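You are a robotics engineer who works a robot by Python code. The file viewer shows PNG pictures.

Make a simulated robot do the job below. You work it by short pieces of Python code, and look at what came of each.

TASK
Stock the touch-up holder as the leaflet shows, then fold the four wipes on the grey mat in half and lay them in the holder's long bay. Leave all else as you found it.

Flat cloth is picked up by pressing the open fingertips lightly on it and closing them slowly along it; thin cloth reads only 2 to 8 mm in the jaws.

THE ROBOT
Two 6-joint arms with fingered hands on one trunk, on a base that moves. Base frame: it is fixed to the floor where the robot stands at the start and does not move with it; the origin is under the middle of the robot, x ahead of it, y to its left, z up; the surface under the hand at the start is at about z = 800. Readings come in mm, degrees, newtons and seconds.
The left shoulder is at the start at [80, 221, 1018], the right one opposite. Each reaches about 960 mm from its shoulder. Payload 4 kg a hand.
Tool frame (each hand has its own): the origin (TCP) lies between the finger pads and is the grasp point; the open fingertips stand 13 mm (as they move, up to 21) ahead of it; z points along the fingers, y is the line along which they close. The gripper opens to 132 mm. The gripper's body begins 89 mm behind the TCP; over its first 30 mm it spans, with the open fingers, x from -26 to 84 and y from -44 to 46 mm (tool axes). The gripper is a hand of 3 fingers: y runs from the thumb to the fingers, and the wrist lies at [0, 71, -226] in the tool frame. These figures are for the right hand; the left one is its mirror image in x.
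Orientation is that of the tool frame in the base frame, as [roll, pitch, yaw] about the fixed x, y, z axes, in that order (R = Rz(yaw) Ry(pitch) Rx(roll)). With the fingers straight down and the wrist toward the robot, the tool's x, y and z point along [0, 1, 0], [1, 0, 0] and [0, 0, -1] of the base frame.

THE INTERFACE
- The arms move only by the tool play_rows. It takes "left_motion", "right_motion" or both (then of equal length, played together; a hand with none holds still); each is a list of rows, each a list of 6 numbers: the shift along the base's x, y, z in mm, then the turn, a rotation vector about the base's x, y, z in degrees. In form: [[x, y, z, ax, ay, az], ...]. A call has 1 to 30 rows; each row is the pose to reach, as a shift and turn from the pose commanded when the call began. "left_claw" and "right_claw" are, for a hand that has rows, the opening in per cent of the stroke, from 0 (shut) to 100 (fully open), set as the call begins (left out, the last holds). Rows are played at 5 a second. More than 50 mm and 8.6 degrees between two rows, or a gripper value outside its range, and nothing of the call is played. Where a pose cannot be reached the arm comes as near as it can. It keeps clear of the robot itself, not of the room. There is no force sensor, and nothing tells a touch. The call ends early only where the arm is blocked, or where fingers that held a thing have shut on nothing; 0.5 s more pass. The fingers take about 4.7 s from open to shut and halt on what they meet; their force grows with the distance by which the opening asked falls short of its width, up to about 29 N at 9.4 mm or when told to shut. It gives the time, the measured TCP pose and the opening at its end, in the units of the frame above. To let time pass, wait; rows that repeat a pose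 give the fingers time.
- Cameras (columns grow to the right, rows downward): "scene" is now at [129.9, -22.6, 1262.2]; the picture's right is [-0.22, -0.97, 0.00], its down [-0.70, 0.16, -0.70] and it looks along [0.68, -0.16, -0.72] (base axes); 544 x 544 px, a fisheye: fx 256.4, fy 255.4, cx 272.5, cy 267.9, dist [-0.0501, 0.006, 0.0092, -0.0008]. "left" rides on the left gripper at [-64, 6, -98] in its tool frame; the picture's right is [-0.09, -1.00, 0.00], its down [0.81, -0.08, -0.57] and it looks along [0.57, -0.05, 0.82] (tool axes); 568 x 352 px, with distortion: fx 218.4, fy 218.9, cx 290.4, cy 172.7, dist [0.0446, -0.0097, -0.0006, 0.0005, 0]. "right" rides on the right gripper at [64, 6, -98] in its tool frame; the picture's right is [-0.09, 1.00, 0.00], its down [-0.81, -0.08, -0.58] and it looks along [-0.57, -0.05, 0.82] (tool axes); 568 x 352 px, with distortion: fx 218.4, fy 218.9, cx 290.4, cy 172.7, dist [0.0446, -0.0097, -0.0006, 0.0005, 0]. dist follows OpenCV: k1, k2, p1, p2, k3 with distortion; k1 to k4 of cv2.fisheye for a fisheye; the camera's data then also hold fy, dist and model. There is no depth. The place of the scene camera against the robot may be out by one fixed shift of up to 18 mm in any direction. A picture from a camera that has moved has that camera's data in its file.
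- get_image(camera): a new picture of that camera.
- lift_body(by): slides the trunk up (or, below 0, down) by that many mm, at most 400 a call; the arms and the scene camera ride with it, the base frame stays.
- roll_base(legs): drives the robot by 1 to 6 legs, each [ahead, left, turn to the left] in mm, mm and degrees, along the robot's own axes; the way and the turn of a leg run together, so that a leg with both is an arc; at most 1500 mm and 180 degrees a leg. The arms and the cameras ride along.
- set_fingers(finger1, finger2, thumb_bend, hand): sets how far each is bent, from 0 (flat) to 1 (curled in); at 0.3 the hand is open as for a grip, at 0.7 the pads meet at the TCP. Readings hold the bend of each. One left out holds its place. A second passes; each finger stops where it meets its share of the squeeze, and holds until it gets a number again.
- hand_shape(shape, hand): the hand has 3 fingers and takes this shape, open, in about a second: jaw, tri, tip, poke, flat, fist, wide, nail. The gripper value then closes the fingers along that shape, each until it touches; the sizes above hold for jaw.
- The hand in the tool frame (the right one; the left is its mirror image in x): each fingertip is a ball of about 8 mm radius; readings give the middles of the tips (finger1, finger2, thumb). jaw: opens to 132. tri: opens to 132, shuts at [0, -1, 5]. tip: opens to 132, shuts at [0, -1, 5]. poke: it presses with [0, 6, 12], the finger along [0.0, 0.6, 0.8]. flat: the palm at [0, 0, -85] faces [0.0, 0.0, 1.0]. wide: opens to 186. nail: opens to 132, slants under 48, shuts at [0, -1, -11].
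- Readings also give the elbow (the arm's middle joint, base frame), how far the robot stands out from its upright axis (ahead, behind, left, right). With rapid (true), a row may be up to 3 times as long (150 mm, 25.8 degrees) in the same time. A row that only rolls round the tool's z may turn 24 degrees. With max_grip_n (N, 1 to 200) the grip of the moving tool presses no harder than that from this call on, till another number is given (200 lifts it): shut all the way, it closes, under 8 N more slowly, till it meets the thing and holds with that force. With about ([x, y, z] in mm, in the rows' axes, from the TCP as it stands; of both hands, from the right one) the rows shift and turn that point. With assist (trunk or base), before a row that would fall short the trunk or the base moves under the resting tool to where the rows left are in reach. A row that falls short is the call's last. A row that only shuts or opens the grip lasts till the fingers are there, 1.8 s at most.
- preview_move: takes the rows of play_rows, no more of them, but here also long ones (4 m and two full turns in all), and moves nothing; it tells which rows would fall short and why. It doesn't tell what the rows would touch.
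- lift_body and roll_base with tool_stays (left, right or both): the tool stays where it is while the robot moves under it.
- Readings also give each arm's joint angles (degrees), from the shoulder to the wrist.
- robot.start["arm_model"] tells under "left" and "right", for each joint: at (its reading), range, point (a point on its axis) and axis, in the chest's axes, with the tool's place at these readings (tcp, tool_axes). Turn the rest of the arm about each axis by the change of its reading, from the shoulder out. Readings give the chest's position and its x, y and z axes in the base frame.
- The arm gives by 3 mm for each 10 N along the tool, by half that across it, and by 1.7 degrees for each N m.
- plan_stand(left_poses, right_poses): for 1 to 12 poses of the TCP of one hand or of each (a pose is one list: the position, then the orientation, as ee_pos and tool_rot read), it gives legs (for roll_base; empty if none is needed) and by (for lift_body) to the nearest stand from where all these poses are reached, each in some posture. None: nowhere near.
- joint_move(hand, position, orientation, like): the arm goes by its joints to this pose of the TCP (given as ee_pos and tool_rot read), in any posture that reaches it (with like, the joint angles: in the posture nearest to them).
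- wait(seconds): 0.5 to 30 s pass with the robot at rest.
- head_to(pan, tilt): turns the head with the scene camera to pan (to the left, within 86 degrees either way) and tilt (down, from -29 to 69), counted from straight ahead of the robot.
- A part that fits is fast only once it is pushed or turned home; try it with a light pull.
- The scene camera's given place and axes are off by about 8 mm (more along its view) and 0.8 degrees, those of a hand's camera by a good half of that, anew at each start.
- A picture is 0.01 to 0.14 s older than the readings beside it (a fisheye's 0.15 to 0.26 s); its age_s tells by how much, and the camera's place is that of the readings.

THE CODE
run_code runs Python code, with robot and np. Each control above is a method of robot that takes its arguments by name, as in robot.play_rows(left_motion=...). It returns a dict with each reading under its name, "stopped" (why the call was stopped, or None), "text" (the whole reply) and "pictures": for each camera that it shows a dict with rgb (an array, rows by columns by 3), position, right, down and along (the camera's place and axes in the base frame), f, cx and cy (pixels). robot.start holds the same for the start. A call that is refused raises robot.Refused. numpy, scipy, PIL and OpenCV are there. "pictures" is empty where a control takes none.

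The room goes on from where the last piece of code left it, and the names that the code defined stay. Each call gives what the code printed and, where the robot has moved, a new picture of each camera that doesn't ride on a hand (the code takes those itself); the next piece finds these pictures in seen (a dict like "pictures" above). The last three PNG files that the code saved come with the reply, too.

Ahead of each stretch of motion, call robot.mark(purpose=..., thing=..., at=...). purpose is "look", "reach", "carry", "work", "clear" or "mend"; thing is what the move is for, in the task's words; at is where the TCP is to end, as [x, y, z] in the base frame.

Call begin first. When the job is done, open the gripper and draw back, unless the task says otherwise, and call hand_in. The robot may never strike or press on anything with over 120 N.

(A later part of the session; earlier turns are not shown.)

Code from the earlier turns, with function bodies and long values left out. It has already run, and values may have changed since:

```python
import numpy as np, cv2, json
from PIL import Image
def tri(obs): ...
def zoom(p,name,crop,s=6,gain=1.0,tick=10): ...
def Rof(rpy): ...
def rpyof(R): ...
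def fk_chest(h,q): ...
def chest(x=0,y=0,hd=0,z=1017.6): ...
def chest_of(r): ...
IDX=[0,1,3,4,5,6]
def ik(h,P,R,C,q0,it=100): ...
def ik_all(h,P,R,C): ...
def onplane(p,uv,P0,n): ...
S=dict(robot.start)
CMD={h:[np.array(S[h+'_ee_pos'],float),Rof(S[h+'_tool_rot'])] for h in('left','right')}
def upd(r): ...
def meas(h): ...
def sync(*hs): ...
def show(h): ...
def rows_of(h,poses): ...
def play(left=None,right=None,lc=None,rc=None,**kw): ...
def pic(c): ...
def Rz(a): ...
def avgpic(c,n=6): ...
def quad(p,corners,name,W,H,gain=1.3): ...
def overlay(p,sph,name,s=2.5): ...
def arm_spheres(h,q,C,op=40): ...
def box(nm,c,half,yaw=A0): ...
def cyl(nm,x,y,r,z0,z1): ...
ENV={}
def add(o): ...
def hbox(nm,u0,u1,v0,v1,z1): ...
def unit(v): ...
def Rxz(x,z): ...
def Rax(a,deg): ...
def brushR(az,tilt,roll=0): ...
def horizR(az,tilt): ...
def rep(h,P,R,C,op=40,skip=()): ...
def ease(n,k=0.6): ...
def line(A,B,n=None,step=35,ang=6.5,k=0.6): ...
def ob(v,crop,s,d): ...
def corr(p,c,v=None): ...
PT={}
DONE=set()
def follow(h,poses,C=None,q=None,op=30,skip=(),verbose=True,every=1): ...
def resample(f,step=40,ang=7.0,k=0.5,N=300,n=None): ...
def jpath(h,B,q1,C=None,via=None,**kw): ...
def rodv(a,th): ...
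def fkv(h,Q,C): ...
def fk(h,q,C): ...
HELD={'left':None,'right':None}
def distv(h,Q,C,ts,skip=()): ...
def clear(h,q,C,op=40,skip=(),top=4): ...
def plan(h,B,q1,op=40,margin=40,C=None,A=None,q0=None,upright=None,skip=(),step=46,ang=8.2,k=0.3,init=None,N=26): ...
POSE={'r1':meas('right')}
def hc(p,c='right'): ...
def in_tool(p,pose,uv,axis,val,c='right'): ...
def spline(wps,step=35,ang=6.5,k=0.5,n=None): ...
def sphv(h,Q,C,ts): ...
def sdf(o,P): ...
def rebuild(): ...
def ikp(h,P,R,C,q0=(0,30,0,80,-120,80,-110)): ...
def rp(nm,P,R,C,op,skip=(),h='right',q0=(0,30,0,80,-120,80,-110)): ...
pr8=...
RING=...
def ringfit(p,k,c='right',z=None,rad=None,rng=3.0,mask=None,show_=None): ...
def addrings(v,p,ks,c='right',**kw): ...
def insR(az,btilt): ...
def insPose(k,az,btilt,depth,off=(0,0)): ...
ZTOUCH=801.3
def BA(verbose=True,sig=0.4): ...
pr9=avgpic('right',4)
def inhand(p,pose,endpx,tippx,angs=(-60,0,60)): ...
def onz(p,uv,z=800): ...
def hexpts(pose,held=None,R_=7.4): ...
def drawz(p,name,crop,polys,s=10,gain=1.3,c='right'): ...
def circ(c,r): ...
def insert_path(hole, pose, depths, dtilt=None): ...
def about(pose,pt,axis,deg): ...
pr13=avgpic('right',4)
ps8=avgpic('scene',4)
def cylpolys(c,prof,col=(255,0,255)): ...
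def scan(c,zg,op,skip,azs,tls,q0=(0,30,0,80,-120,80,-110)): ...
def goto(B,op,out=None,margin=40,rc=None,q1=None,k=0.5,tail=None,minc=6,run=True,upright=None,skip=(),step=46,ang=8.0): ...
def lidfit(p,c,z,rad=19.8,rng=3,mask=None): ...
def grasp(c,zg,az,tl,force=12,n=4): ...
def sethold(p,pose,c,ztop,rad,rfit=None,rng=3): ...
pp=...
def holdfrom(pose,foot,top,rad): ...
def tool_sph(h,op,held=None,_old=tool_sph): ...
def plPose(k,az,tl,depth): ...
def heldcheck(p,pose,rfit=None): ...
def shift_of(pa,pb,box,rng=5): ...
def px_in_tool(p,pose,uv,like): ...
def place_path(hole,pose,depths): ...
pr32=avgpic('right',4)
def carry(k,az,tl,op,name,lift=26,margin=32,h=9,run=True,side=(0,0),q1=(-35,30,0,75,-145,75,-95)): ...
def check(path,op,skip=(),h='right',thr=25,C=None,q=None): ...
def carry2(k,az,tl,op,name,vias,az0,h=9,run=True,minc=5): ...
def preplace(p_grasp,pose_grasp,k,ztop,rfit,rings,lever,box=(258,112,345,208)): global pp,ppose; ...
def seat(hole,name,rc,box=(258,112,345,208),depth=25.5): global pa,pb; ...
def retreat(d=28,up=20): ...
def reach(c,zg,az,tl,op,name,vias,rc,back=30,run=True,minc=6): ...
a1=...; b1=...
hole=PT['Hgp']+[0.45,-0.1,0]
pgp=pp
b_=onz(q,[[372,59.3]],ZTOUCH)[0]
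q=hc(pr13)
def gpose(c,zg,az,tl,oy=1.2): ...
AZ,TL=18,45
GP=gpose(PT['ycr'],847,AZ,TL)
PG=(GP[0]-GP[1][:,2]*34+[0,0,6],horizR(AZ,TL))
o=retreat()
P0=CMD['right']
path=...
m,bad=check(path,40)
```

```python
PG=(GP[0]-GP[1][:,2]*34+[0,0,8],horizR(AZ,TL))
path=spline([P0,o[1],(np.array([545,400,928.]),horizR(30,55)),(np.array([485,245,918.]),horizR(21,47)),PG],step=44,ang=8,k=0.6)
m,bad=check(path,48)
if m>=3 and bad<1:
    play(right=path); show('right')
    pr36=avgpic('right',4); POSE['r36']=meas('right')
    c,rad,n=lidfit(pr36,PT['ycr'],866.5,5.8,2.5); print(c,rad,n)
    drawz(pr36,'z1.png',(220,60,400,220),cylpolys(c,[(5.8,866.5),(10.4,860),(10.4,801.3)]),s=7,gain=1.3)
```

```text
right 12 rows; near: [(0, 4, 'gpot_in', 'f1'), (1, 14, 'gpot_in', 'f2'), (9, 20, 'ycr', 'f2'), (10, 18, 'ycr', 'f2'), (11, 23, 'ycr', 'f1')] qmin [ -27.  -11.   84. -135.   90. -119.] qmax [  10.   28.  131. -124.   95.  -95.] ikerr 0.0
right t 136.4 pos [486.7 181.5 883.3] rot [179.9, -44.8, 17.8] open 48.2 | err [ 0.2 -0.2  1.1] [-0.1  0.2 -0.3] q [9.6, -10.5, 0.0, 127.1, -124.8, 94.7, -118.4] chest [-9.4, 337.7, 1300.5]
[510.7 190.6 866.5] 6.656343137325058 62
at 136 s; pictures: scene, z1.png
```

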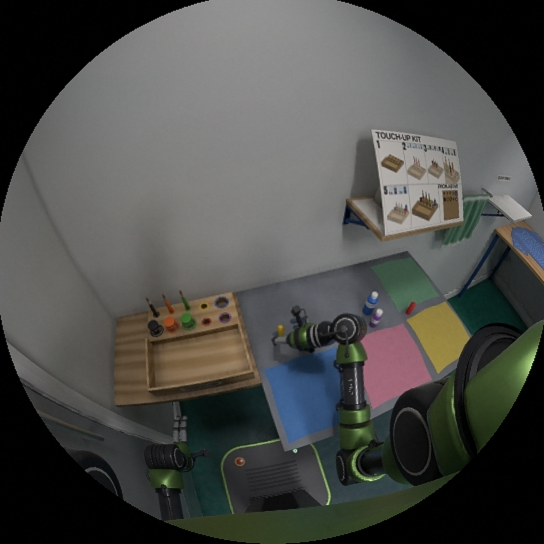

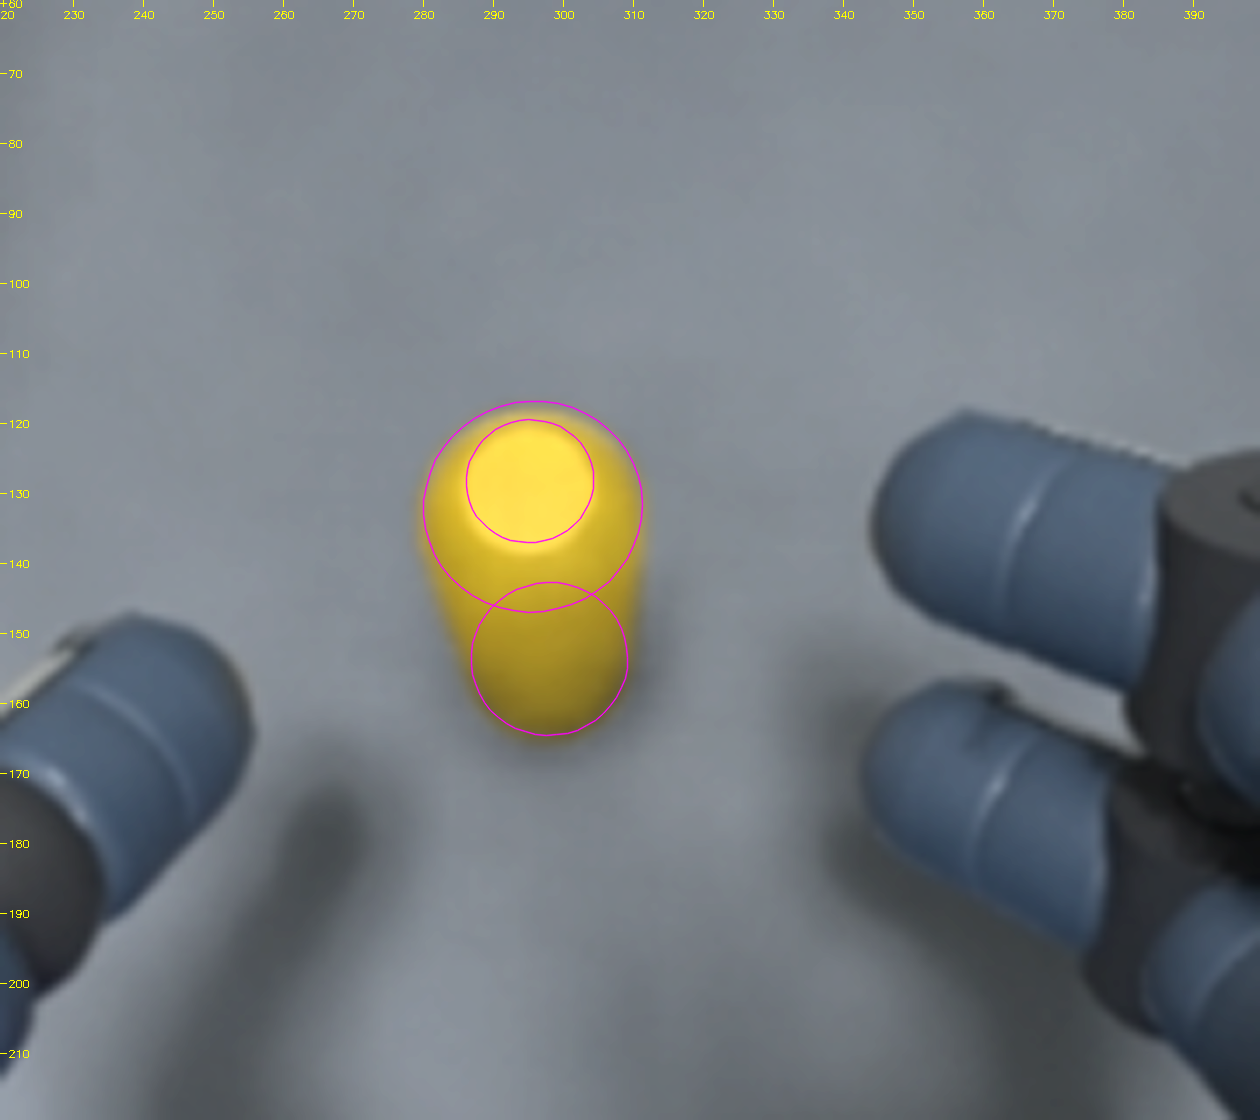

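```python
def grasp(c,zg,az,tl,force=12,n=4,rc=None,oy=1.2):
    err=meas('right')[0]-CMD['right'][0]
    GP=gpose(c,zg,az,tl,oy); GP=(GP[0]-err*0.8,GP[1])
    r=play(right=line(CMD['right'],GP,n=n,k=0.8),rc=rc)
    if r['stopped']: return None
    r=play(right=[GP],rc=0,max_grip_n=force); show('right'); print(S['right_fingertips'])
    return GP
c=np.array([510.3,190.5,866.5])
GP=grasp(c,847,AZ,TL,force=8,rc=25)
pr37=avgpic('right',4); POSE['r37']=meas('right')
c2,r_,n=lidfit(pr37,c,866.5,6.2,3); print(c2,r_,n,c2-c)
drawz(pr37,'z1.png',(250,100,360,210),cylpolys(c2,[(6,866.5),(10.4,859)])+cylpolys(c,[(10.4,801.3)],(0,255,255)),s=10,gain=1.3)
```

```text
right t 139.0 pos [507.1 190.8 850.2] rot [179.9, -44.8, 17.8] open 14.8 | err [ 0.3 -0.   0.9] [-0.1  0.2 -0.3] q [7.3, -9.2, 0.0, 120.1, -125.8, 89.7, -121.8] chest [-9.3, 337.7, 1300.5]
[[12.0, 15.1, 4.8], [-11.8, 16.5, 6.1], [-1.1, -16.8, 3.3]]
[508.5 191.2 866.5] 5.992546507882266 91 [-1.8  0.7  0. ]
at 139 s; pictures: scene, z1.png
```

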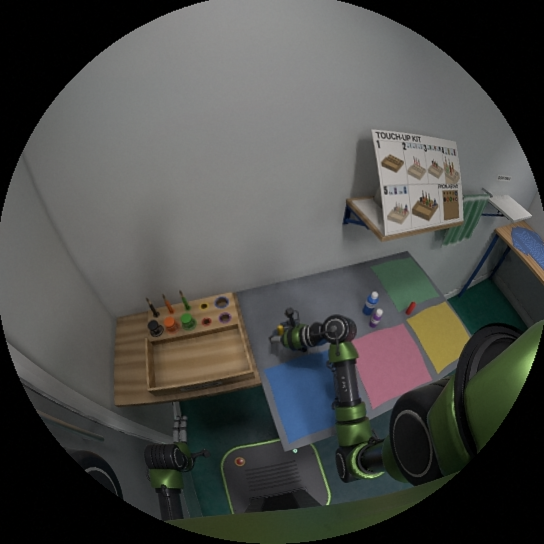

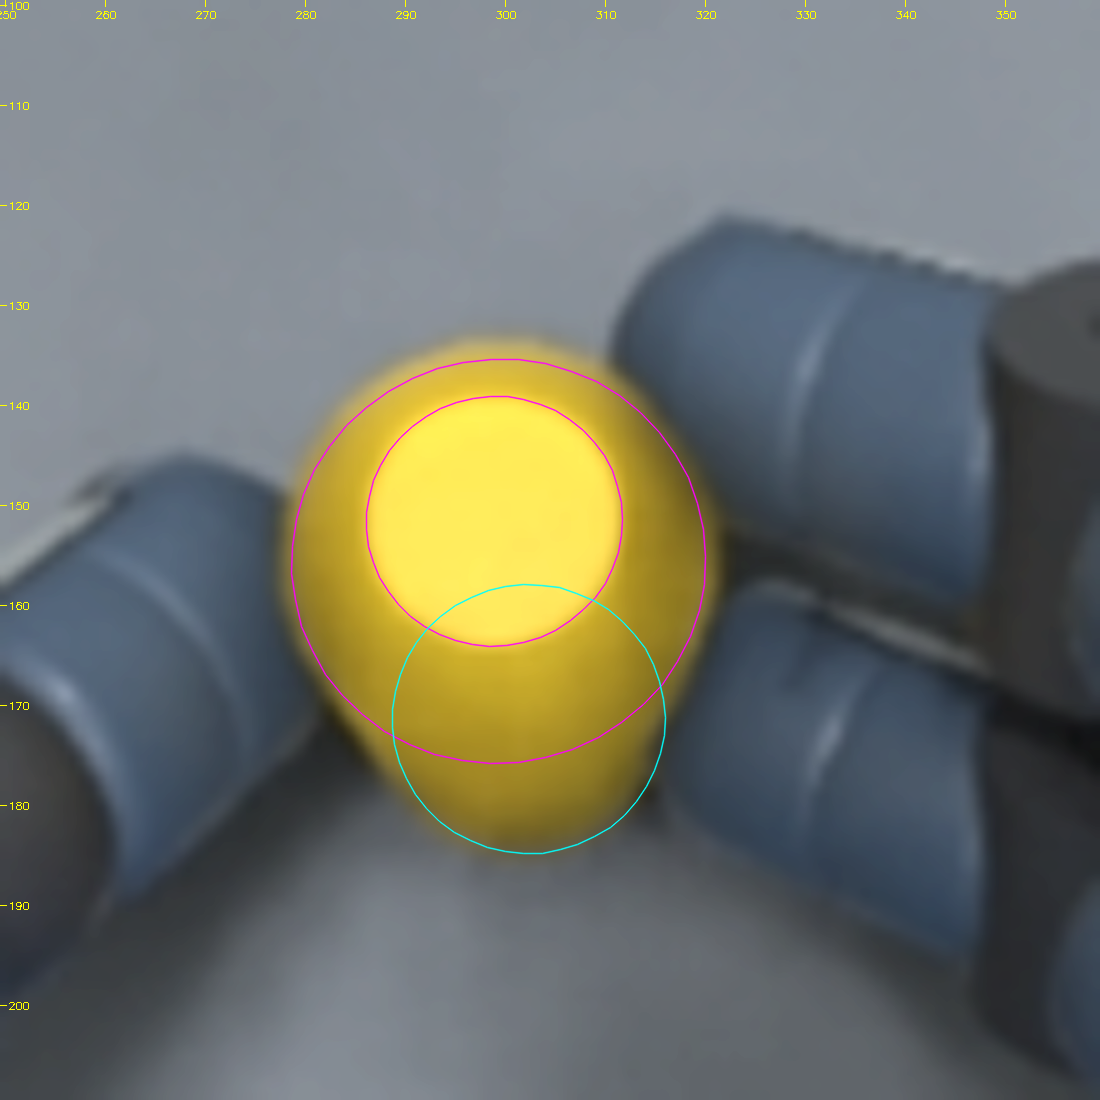

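```python
foot=onz(hc(pr37),[[301.4,171.8]],ZTOUCH)[0]; print(foot)
holdfrom(POSE['r37'],foot,c2,10.5); del ENV['ycr']; DONE.add('ycr')
path=carry2('Hy',28,TL,16,'yellow crayon',[(545,240,920,21),(615,335,930,25)],AZ)
a1,b1,off=preplace(pr37,POSE['r37'],'Hy',866.5,6.0,['Hgb','Hr','Hb','Hp'],46/19.5); print(HELD['right'],a1,b1,off)
a=zoom(pr37,None,(260,115,345,205),8,1.3,10); b=zoom(pp,None,(260,115,345,205),8,1.3,10)
Image.fromarray(np.concatenate([a,b],1)).save('z2.png')
```

```text
[509.7 191.  801.3]
(array([-32.6,   0.5,  36.5]), array([ 12.5,   0. , -10.6]), 10.5)
right 11 rows; near: [(0, 16, 'mat', 'held'), (9, 24, 'hblock', 'held'), (10, 9, 'hblock', 'held')] qmin [ -20.   -9.   85. -133.   78. -120.] qmax [   8.   24.  124. -125.   95. -106.] ikerr 0.0
every row is in reach
right t 142.6 pos [667.7 425.8 893.9] rot [-179.6, -43.9, 27.4] open 15.5 | err [ 0.1 -0.   0.3] [-0.1 -0.1 -0.3] q [-19.7, 24.1, 0.0, 86.2, -132.8, 77.5, -111.4] chest [-8.2, 338.4, 1300.5]
top shift (tool) [-0.27, -0.28, -0.27] r 6.0 6.0 91 91 fingers [0. 0.] [-0.2  0. ]
  Hgb [0.  0.6 0. ] 13.6 57
  Hr [-0.2  0.2  0. ] 17.5 72
  Hb [-1.3  0.9  0. ] 25.9 15
  Hp [-0.2  0.2  0. ] 21.9 69
(array([-32.6,   0.5,  36.5]), array([ 12.5,   0. , -10.6]), 10.5) [-32.    1.   37.1] [ 12.2  -0.2 -10.8] [-0.1  0.3  0. ]
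at 143 s; pictures: scene, z1.png, z2.png
```

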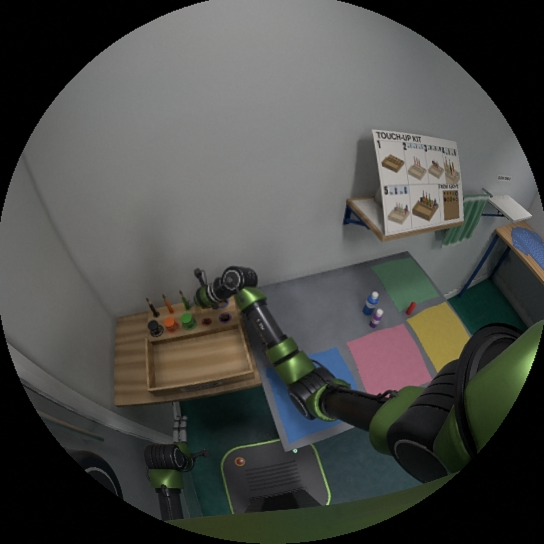

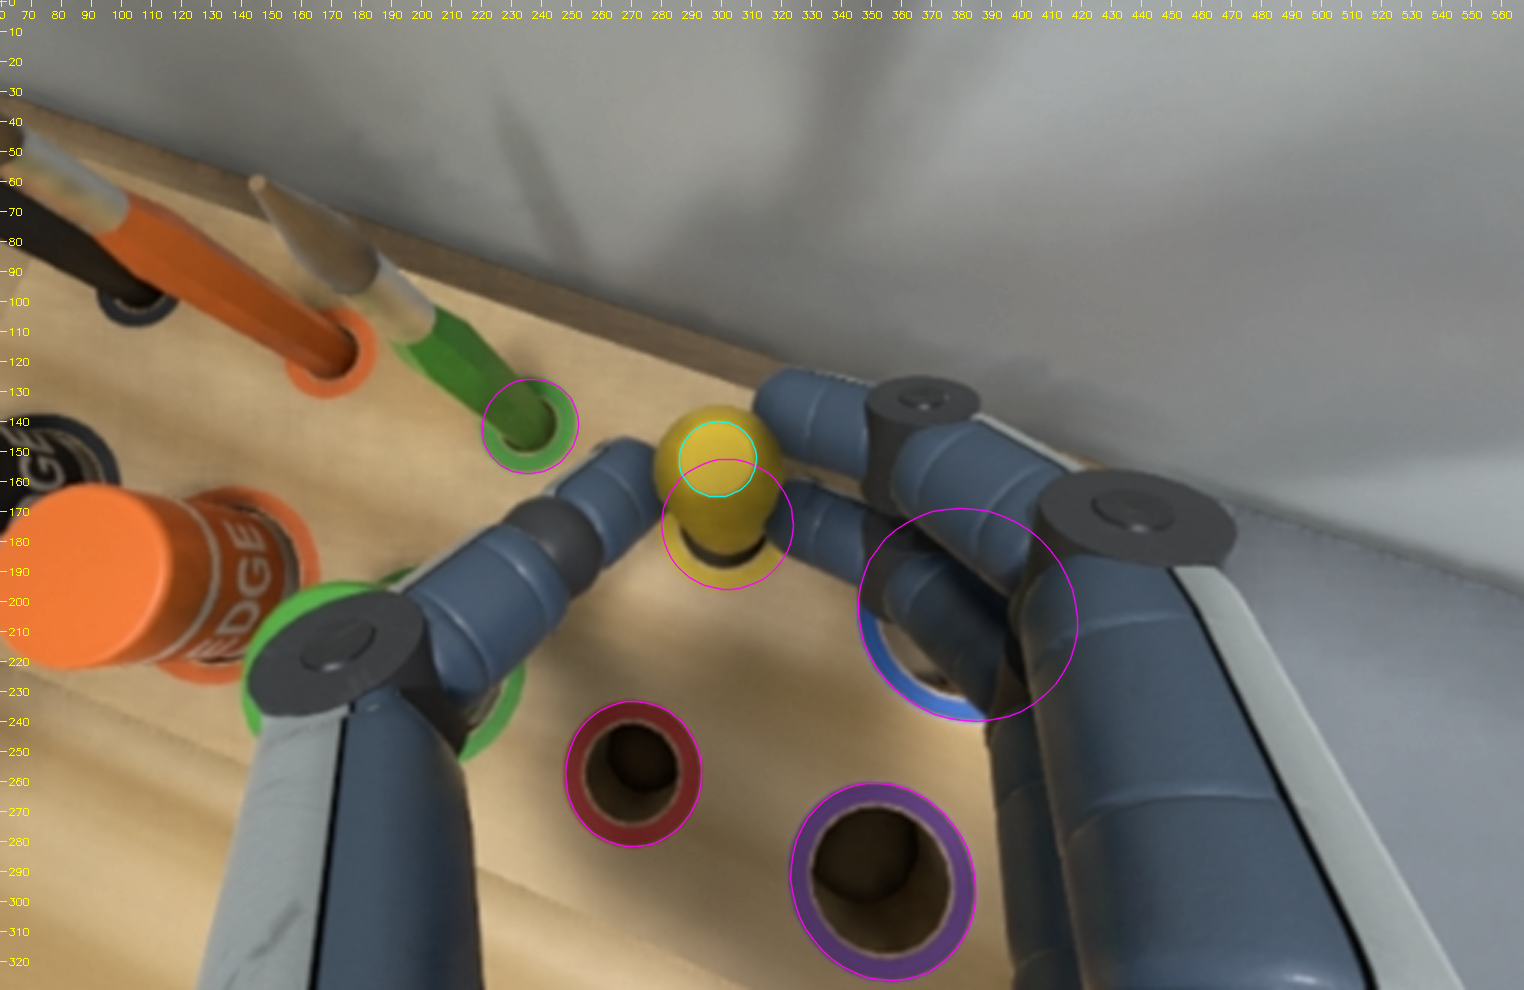

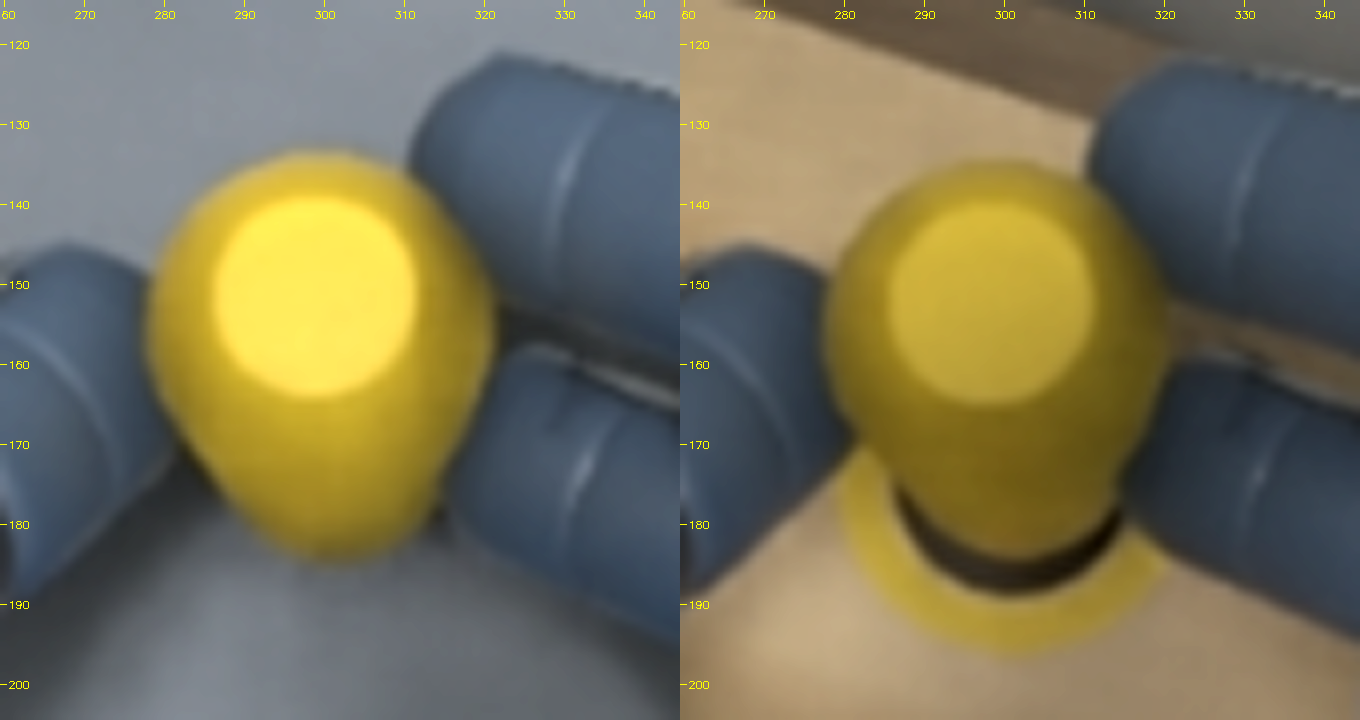

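```python
HELD['right']=(a1-[0,0.2,0],b1,10.5); hole=PT['Hy']+[-0.1,0.4,0]
if seat(hole,'yellow crayon',24,box=(278,132,322,170),depth=23.5):
    print(lidfit(pb,hole,875,6,2.5)); drawz(pb,'z1.png',(220,90,400,230),cylpolys(hole,[(6,875)]),s=6,gain=1.4)
    add(cyl('ycr_in',*PT['Hy'][:2],10.5,836,875))
C=chest_of(S); print('rcr');scan(PT['rcr'],847,34,('rcr',),(-60,-45,-30),(45,))
```

```text
foot-hole [ 1.2 -0.3  9.3] lean [-1.4 -0. ]
right t 144.0 pos [667.3 425.5 880.1] rot [-178.8, -42.4, 26.9] open 15.5 | err [-0.3 -0.7  0.7] [-0.2  0.1 -0.3] q [-19.5, 24.3, 0.0, 84.0, -132.4, 77.3, -111.7] chest [-8.2, 338.4, 1300.5]
entered? shift (array([0., 0.]), 0.98) give 0.4
right t 145.1 pos [667.3 425.5 861.7] rot [-178.8, -42.4, 26.9] open 15.5 | err [-0.3 -0.7  0.8] [-0.2  0.1 -0.3] q [-19.5, 23.8, 0.0, 81.8, -131.9, 75.4, -113.8] chest [-8.2, 338.4, 1300.5]
right t 146.2 pos [667.2 425.5 861.7] rot [-178.8, -42.4, 26.9] open 31.3 | err [-0.4 -0.7  0.8] [-0.2  0.1 -0.3] q [-19.5, 23.8, 0.0, 81.8, -131.9, 75.4, -113.8] chest [-8.2, 338.4, 1300.5]
(array([669.5, 427.8, 875. ]), np.float64(5.944209422729349), 91)
rcr
   -60 45 [  51.    5.  105. -142.   66. -101.] e0 [(28, 'mat', 'f2'), (61, 'pbot', 'palm')]
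   -45 45 [  57.    8.  101. -131.   79. -116.] e0 [(28, 'mat', 'f2'), (76, 'pbot', 'palm')]
   -30 45 [  61.   13.   94. -124.   93. -128.] e0 [(28, 'mat', 'f2'), (84, 'pbot', 'thumb')]
at 146 s; pictures: scene, z1.png
```

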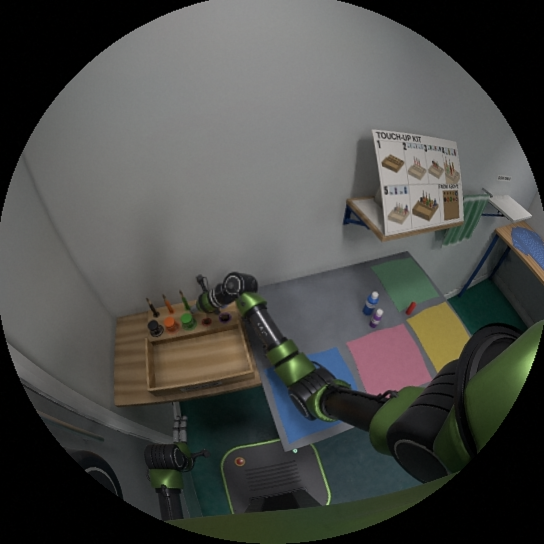

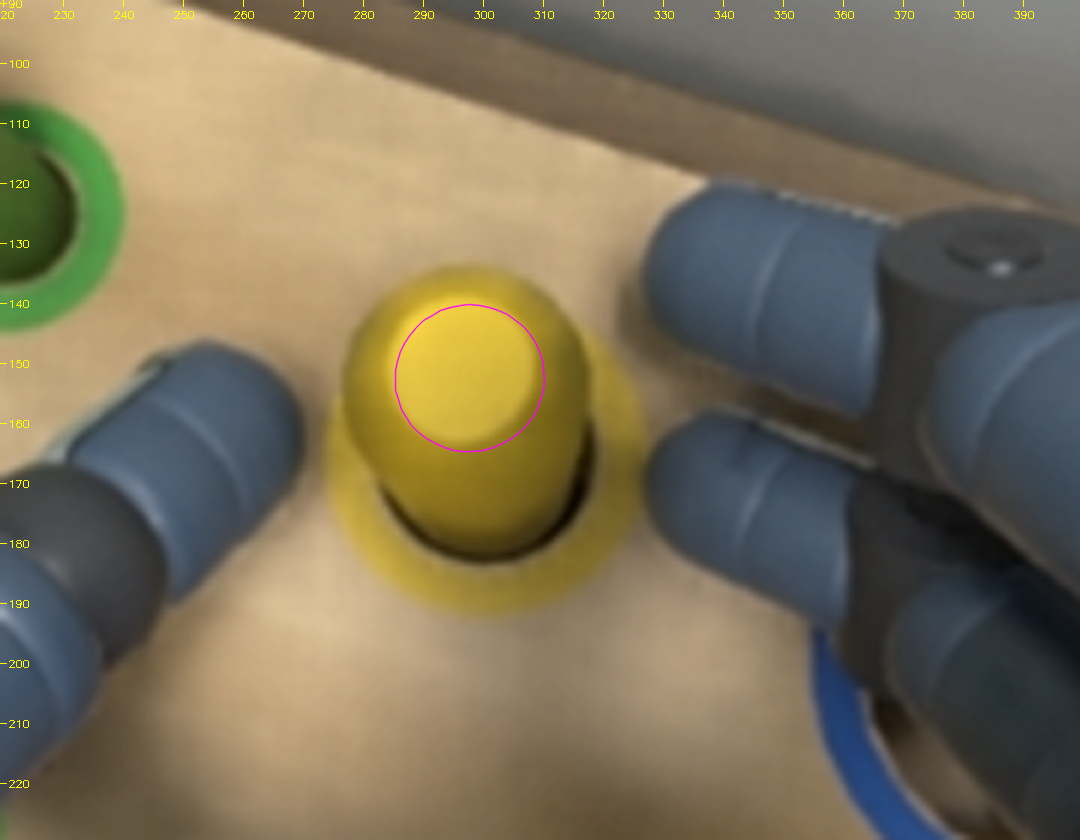

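```python
import inspect
print(ENV.keys()); print(HELD); print(DONE)
p=pic('scene')
from PIL import Image
Image.fromarray(p['rgb']).resize((1088,1088),Image.LANCZOS).save('s.png')
```

```text
dict_keys(['mat', 'side', 'wall', 'lwall', 'shelf', 'br1', 'br2', 'hfront', 'hright', 'hleft', 'hblock', 'bbot', 'pbot', 'rcr', 'br1b', 'br1c', 'br2b', 'br2c', 'bbot2', 'kbrush', 'obrush', 'gbrush', 'kpot_in', 'opot_in', 'gpot_in', 'ycr_in'])
{'left': None, 'right': None}
{'kpot', 'ycr', 'gpot', 'opot'}
at 146 s; pictures: s.png
```

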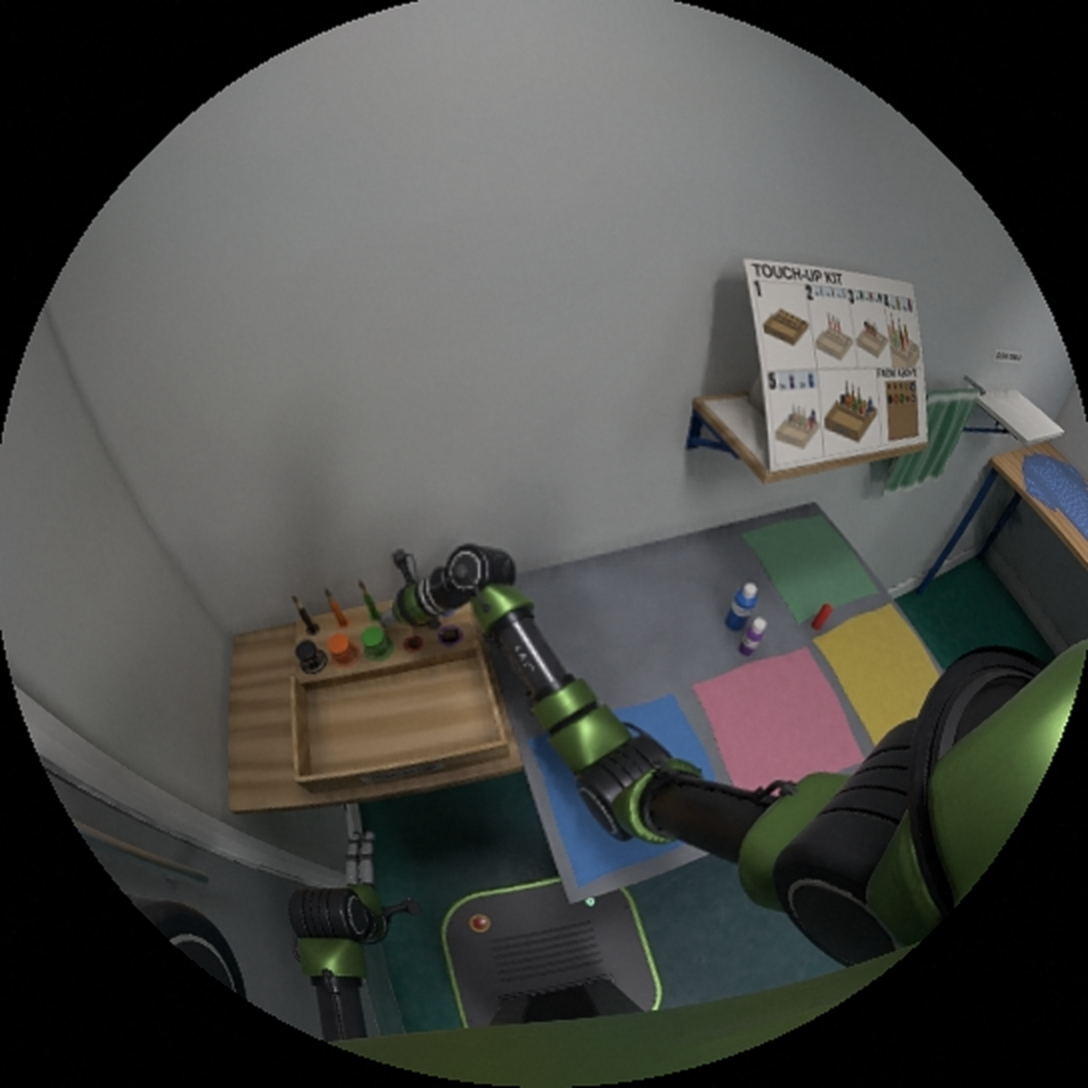

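```python
show('right'); print(S.keys())
```

```text
right t 146.2 pos [667.2 425.5 861.7] rot [-178.8, -42.4, 26.9] open 31.3 | err [-0.4 -0.7  0.8] [-0.2  0.1 -0.3] q [-19.5, 23.8, 0.0, 81.8, -131.9, 75.4, -113.8] chest [-8.2, 338.4, 1300.5]
dict_keys(['stopped', 'text', 't', 'left_ee_pos', 'left_tool_rot', 'left_opening', 'left_shape', 'left_bend', 'left_fingertips', 'left_joint angles', 'left_elbow', 'right_ee_pos', 'right_tool_rot', 'right_opening', 'right_shape', 'right_bend', 'right_fingertips', 'right_joint angles', 'right_elbow', 'trunk travel left (down, up)', 'robot x, y, heading', 'stands out', 'chest position', 'chest axes', 'head pan, tilt', 'pictures', 'arm_model', "right joints allow a turn about the tool's z of", "left joints allow a turn about the tool's z of", 'stopped in row 5 (right hand)'])
at 146 s; pictures: none, as the robot has not moved
```

```python
ps=avgpic('scene',4)
polys=cylpolys(PT['rcr'],[(10.5,801.3),(10.5,850),(6,866.5)])+cylpolys(PT['bbot'],[(19.5,801.3),(19.5,876),(10.5,903.7)])+cylpolys(PT['pbot'],[(14.3,801.3),(14.3,858),(10.5,884)])
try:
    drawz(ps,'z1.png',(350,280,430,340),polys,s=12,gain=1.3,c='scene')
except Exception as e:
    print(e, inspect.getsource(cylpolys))
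C=chest_of(S)
scan(PT['rcr'],847,45,('rcr',),(-55,-45,-35),(45,))
path=reach(PT['rcr'],847,-45,45,45,'red crayon',[(560,250,945,10,43),(470,-20,985,-20,43),(425,-190,950,-36,43)],rc=36,run=False)
follow('right',path,op=45,every=2)
```

```text
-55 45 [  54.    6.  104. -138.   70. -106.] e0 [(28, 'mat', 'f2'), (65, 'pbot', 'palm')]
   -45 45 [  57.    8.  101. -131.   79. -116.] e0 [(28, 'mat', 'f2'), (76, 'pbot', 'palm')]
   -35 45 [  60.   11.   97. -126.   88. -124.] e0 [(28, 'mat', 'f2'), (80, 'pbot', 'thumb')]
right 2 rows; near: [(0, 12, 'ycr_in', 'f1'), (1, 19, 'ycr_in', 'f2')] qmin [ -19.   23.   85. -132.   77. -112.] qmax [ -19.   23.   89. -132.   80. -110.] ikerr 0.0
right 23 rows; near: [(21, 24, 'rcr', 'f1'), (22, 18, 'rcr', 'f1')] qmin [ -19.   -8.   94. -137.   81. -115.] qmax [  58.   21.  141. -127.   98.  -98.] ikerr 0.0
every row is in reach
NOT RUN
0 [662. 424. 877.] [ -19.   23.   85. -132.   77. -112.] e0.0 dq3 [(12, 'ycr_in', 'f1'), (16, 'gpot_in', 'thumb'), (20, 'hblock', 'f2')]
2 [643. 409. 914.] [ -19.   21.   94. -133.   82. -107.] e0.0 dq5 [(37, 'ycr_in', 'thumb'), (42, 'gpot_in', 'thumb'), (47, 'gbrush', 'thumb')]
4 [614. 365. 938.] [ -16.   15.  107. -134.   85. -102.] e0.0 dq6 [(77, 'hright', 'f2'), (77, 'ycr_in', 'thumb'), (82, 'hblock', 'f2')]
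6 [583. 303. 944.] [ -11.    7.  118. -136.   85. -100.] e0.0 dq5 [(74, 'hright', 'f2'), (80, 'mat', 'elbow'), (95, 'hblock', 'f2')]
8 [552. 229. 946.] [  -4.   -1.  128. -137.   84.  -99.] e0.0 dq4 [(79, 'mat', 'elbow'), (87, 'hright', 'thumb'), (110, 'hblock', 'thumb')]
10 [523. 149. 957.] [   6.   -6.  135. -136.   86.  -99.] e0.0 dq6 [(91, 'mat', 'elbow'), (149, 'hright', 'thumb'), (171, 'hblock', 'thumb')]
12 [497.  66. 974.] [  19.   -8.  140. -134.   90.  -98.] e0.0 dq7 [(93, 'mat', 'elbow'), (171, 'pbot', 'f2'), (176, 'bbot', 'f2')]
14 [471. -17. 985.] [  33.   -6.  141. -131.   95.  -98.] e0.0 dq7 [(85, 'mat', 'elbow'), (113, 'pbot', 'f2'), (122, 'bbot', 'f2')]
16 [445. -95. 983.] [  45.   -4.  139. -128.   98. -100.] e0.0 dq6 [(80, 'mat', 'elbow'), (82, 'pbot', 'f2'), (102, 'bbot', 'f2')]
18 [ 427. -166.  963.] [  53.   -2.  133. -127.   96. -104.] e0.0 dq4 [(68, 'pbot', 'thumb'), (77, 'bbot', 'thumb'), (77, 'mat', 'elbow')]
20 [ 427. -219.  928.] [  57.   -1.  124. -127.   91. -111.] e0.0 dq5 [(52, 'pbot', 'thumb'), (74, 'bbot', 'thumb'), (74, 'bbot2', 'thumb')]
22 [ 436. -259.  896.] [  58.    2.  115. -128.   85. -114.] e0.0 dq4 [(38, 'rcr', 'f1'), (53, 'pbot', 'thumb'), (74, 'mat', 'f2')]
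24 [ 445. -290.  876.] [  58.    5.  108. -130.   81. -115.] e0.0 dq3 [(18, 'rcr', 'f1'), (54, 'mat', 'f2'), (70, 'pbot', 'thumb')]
at 146 s; pictures: scene, z1.png
```

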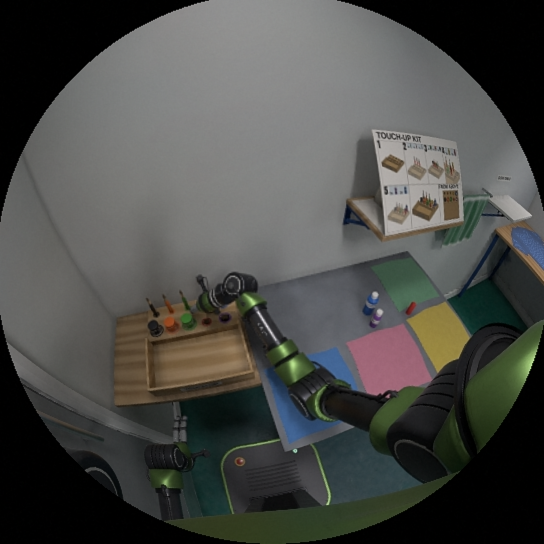

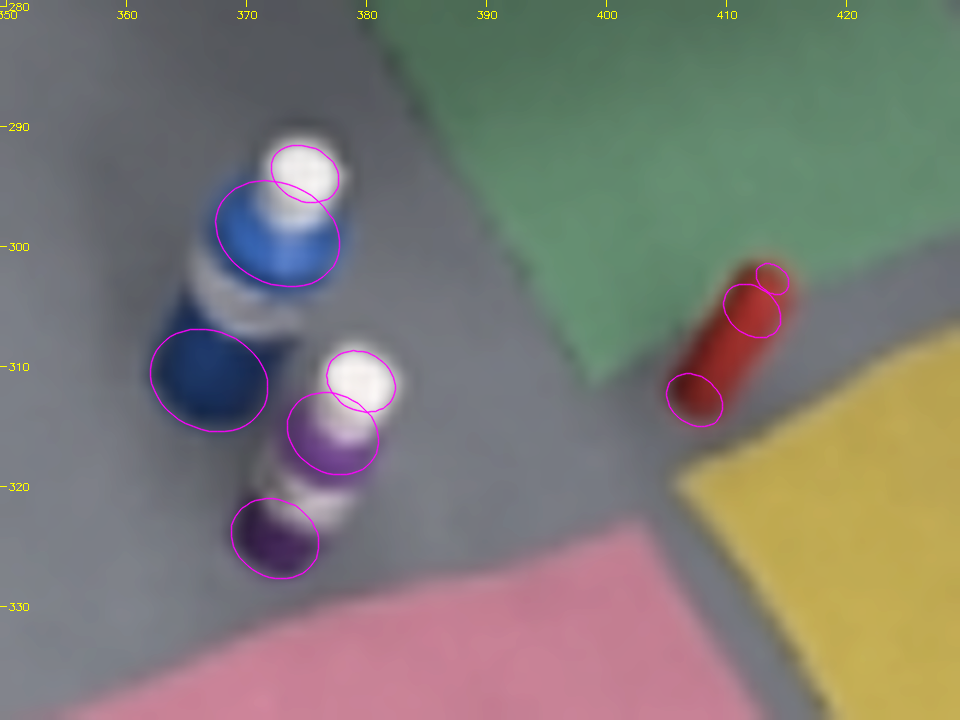

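```python
path=reach(PT['rcr'],847,-45,45,45,'red crayon',[(560,250,945,10,43),(470,-20,985,-20,43),(425,-190,950,-36,43)],rc=36,run=True)
p1=avgpic('right',4)
c1,r1,n1=lidfit(p1,PT['rcr'],866.5,6,3); print(c1,r1,n1)
drawz(p1,'z1.png',(200,60,400,260),cylpolys(PT['rcr'],[(10.5,801.3),(10.5,850),(6,866.5)])+[(circ(c1,r1),(0,255,255))],s=5,gain=1.3)
```

```text
right 2 rows; near: [(0, 12, 'ycr_in', 'f1'), (1, 19, 'ycr_in', 'f2')] qmin [ -19.   23.   85. -132.   77. -112.] qmax [ -19.   23.   89. -132.   80. -110.] ikerr 0.0
right 23 rows; near: [(21, 24, 'rcr', 'f1'), (22, 18, 'rcr', 'f1')] qmin [ -19.   -8.   94. -137.   81. -115.] qmax [  58.   21.  141. -127.   98.  -98.] ikerr 0.0
every row is in reach
right t 152.4 pos [ 445.1 -289.9  877.2] rot [179.9, -47.2, -44.9] open 47.2 | err [-0.1 -0.1  0.8] [-0.2 -0.1  0. ] q [58.0, 4.7, 0.0, 108.7, -130.2, 80.8, -114.5] chest [-9.3, 336.8, 1300.5]
[ 461.4 -308.5  866.5] 6.573317363018947 69
at 152 s; pictures: scene, z1.png
```

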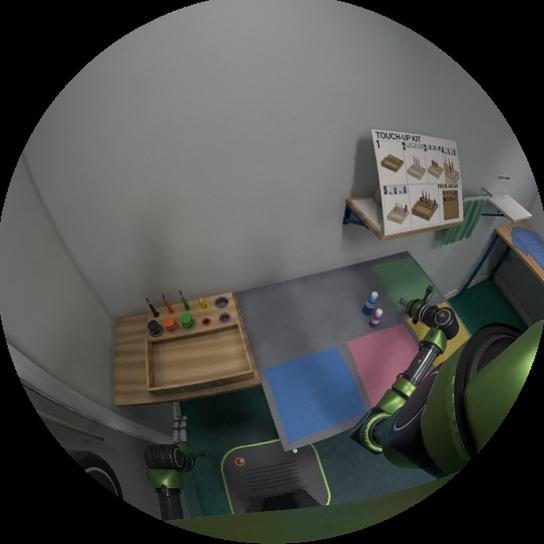

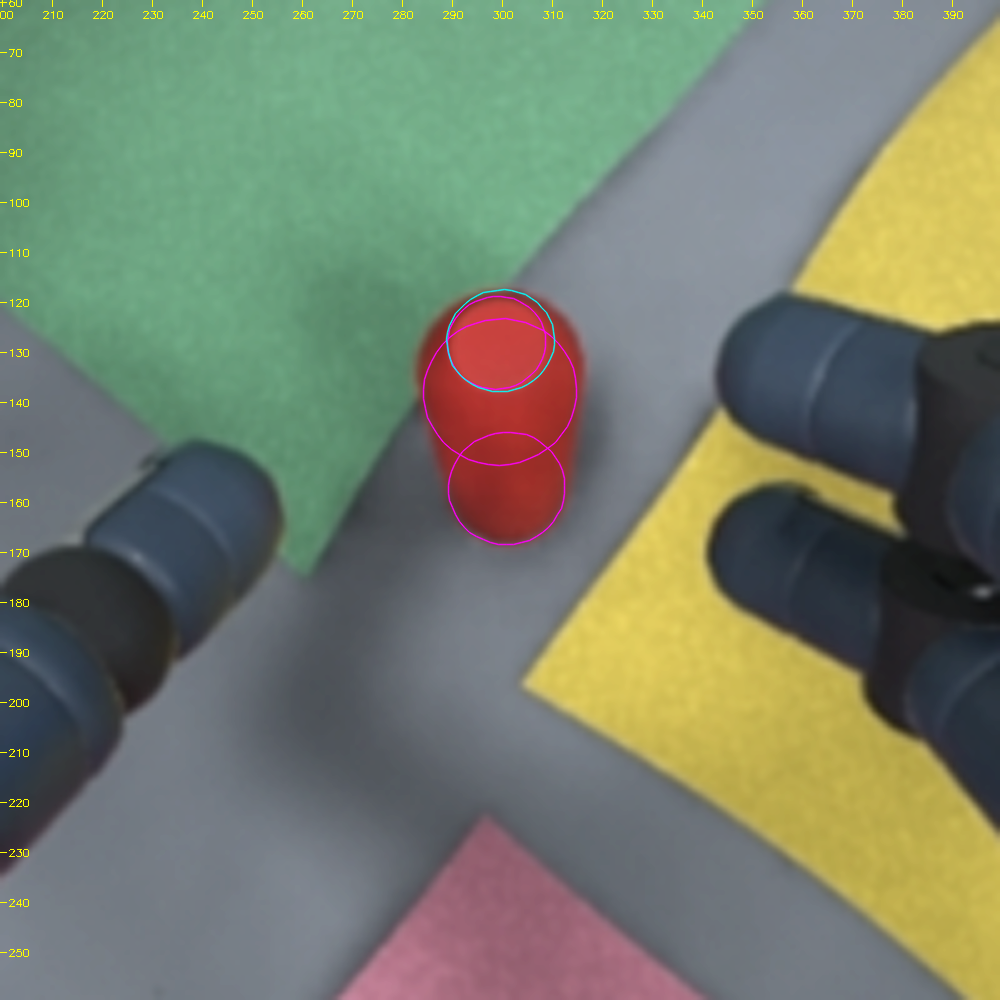

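```python
c=np.array([461.5,-308.1,866.5])
GP=grasp(c,847,-45,45,8,rc=25)
pg=avgpic('right',4); pose=meas('right')
c2,r2,n2=lidfit(pg,c,866.5,6,2.5); print(c2,r2,n2)
drawz(pg,'z1.png',(200,60,400,260),cylpolys(c,[(10.5,801.3),(10.5,857),(6,866.5)])+[(circ(c2,r2),(0,255,255))],s=5,gain=1.3)
```

```text
right t 155.3 pos [ 460.3 -304.9  849.8] rot [180.0, -45.1, -45.0] open 18.4 | err [0.2 0.1 0.3] [-0.1 -0.1 -0. ] q [57.2, 7.8, 0.0, 101.3, -130.6, 78.8, -116.0] chest [-9.2, 336.8, 1300.5]
[[12.7, 16.5, 4.8], [-12.9, 16.9, 5.3], [-0.4, -15.7, 2.7]]
[ 460.3 -307.8  866.5] 6.020751675468511 91
at 155 s; pictures: scene, z1.png
```

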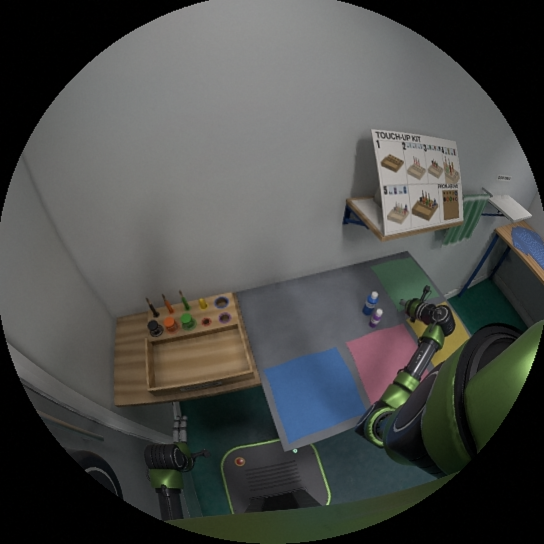

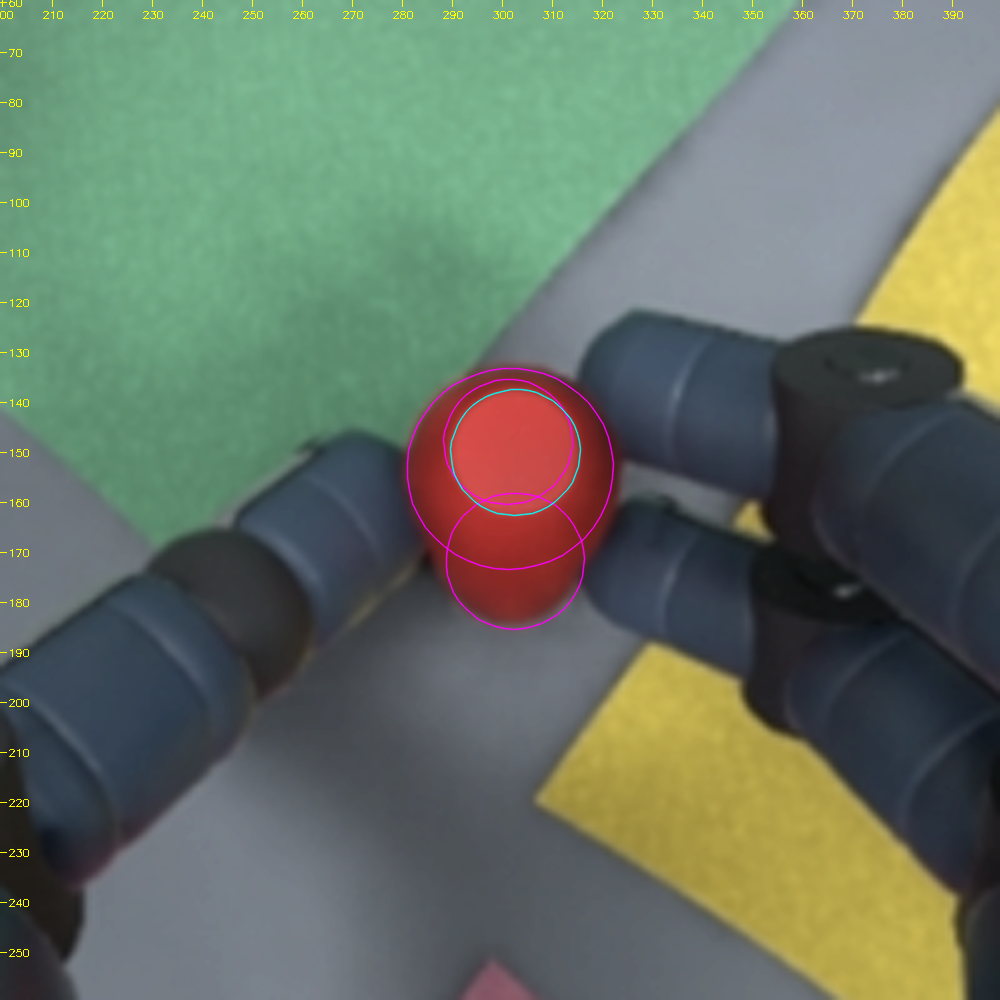

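```python
holdfrom(pose,(c+c2)/2+[0.3,-0.1,0],c2,10.5); del ENV['rcr']
path=carry2('Hr',32,45,20,'red crayon',[(430,-235,935,-38),(425,-110,985,-24),(490,130,975,2),(560,320,945,22)],-45,run=False)
follow('right',path,op=20,every=2)
```

```text
(array([-32.3,   1.6,  36.3]), array([ 13.3,   2. , -10.3]), 10.5)
right 25 rows; near: [(0, 15, 'mat', 'held'), (23, 23, 'hblock', 'held'), (24, 9, 'hblock', 'held')] qmin [ -21.   -6.   99. -134.   80. -114.] qmax [  57.   15.  143. -122.  106.  -98.] ikerr 0.0
every row is in reach
NOT RUN
0 [ 461. -306.  865.] [  57.    9.  103. -131.   80. -114.] e0.0 dq2 [(15, 'mat', 'held'), (84, 'pbot', 'palm'), (91, 'bbot2', 'thumb')]
2 [ 453. -290.  903.] [  57.    8.  110. -131.   86. -110.] e0.0 dq4 [(53, 'mat', 'held'), (86, 'pbot', 'thumb'), (94, 'bbot', 'thumb')]
4 [ 433. -244.  931.] [  57.    5.  120. -129.   94. -107.] e0.0 dq5 [(74, 'pbot', 'thumb'), (78, 'mat', 'elbow'), (90, 'bbot', 'thumb')]
6 [ 420. -180.  960.] [  56.    1.  130. -125.  101. -105.] e0.0 dq5 [(47, 'pbot', 'held'), (77, 'mat', 'elbow'), (85, 'bbot2', 'held')]
8 [ 426. -104.  986.] [  50.   -2.  138. -123.  106. -101.] e0.0 dq4 [(60, 'pbot', 'held'), (77, 'mat', 'elbow'), (89, 'bbot', 'held')]
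10 [445. -19. 994.] [  38.   -4.  143. -123.  106.  -98.] e0.0 dq6 [(81, 'mat', 'elbow'), (115, 'pbot', 'held'), (132, 'bbot', 'held')]
12 [470.  68. 986.] [  23.   -6.  143. -127.  102.  -98.] e0.0 dq8 [(86, 'mat', 'elbow'), (184, 'shelf', 'f1'), (186, 'pbot', 'f2')]
14 [497. 153. 970.] [   9.   -5.  138. -131.   96.  -98.] e0.0 dq7 [(86, 'mat', 'elbow'), (158, 'hright', 'held'), (183, 'hfront', 'thumb')]
16 [524. 232. 955.] [  -3.   -1.  131. -134.   92.  -99.] e0.0 dq5 [(79, 'mat', 'elbow'), (82, 'hright', 'held'), (106, 'hblock', 'held')]
18 [552. 303. 946.] [ -11.    5.  122. -134.   90. -100.] e0.0 dq5 [(38, 'hright', 'held'), (62, 'hblock', 'held'), (77, 'mat', 'elbow')]
20 [579. 362. 942.] [ -16.   12.  113. -133.   89. -103.] e0.0 dq5 [(51, 'hright', 'held'), (58, 'hblock', 'held'), (88, 'mat', 'elbow')]
22 [596. 404. 922.] [ -19.   15.  104. -133.   86. -107.] e0.0 dq4 [(38, 'hblock', 'held'), (50, 'gpot_in', 'held'), (53, 'ycr_in', 'held')]
24 [598. 424. 893.] [ -21.   15.   99. -132.   82. -111.] e0.0 dq2 [(9, 'hblock', 'held'), (20, 'gpot_in', 'thumb'), (40, 'ycr_in', 'f1')]
at 155 s; pictures: scene
```

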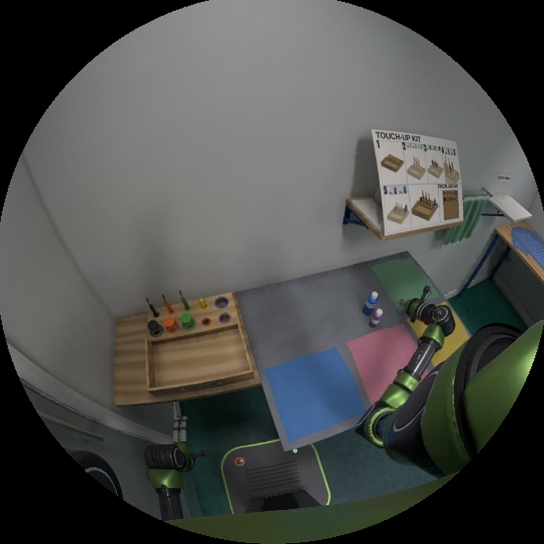

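```python
for az in (10,20,26,32,40,48):
    P=plPose('Hr',az,45,24); q,e=ik('right',*P,C,[-21,15,0,99,-132,82,-111]); print(az,np.round(q[IDX]),clear('right',q,C,32,('hblock',),3))
```

```text
10 [ -29.   11.  100. -150.   61.  -91.] [(4, 'gpot_in', 'thumb'), (17, 'side', 'held'), (41, 'ycr_in', 'f1')]
20 [ -25.   11.   99. -141.   69. -103.] [(9, 'gpot_in', 'thumb'), (17, 'side', 'held'), (37, 'ycr_in', 'f1')]
26 [ -23.   12.   97. -136.   73. -109.] [(11, 'gpot_in', 'thumb'), (17, 'side', 'held'), (34, 'ycr_in', 'f1')]
32 [ -21.   14.   95. -132.   79. -115.] [(13, 'gpot_in', 'thumb'), (17, 'side', 'held'), (32, 'ycr_in', 'f1')]
40 [ -19.   16.   92. -127.   85. -122.] [(16, 'gpot_in', 'thumb'), (17, 'side', 'held'), (30, 'ycr_in', 'f1')]
48 [ -17.   19.   88. -124.   92. -128.] [(17, 'side', 'held'), (19, 'gpot_in', 'thumb'), (28, 'ycr_in', 'f1')]
at 155 s; pictures: none, as the robot has not moved
```

```python
path=carry2('Hr',32,45,20,'red crayon',[(430,-235,935,-38),(425,-110,985,-24),(490,130,975,2),(560,320,945,22)],-45,run=True)
print(RING.keys())
a1,b1,off=preplace(pg,pose,'Hr',866.5,6,['Hp','Hb'],46/19.5); print(a1,b1,off)
```

```text
right 25 rows; near: [(0, 15, 'mat', 'held'), (23, 23, 'hblock', 'held'), (24, 9, 'hblock', 'held')] qmin [ -21.   -6.   99. -134.   80. -114.] qmax [  57.   15.  143. -122.  106.  -98.] ikerr 0.0
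every row is in reach
right t 161.3 pos [598.3 423.9 893.6] rot [179.4, -44.2, 32.1] open 18.4 | err [0.3 0.4 0.4] [-0.1  0.1 -0.3] q [-21.3, 15.2, 0.0, 99.4, -132.8, 82.0, -110.1] chest [-8.5, 338.4, 1300.5]
dict_keys(['Hkb', 'Hob', 'Hgb', 'Hy', 'Hr', 'Hb', 'Hp', 'Hkp', 'Hop', 'Hgp', '_l'])
top shift (tool) [0.04, -0.47, 0.04] r 6.0 5.9 91 91 fingers [-0.6  0.2] [-0.2  0. ]
  Hp [-4.2  0.1  0. ] 21.6 22
  Hb [ 0.7 -0.3  0. ] 26.9 44
[-32.4   2.   36.2] [ 13.3   1.6 -10.3] [ 0.7 -0.3  0. ]
at 161 s; pictures: scene, z1.png
```

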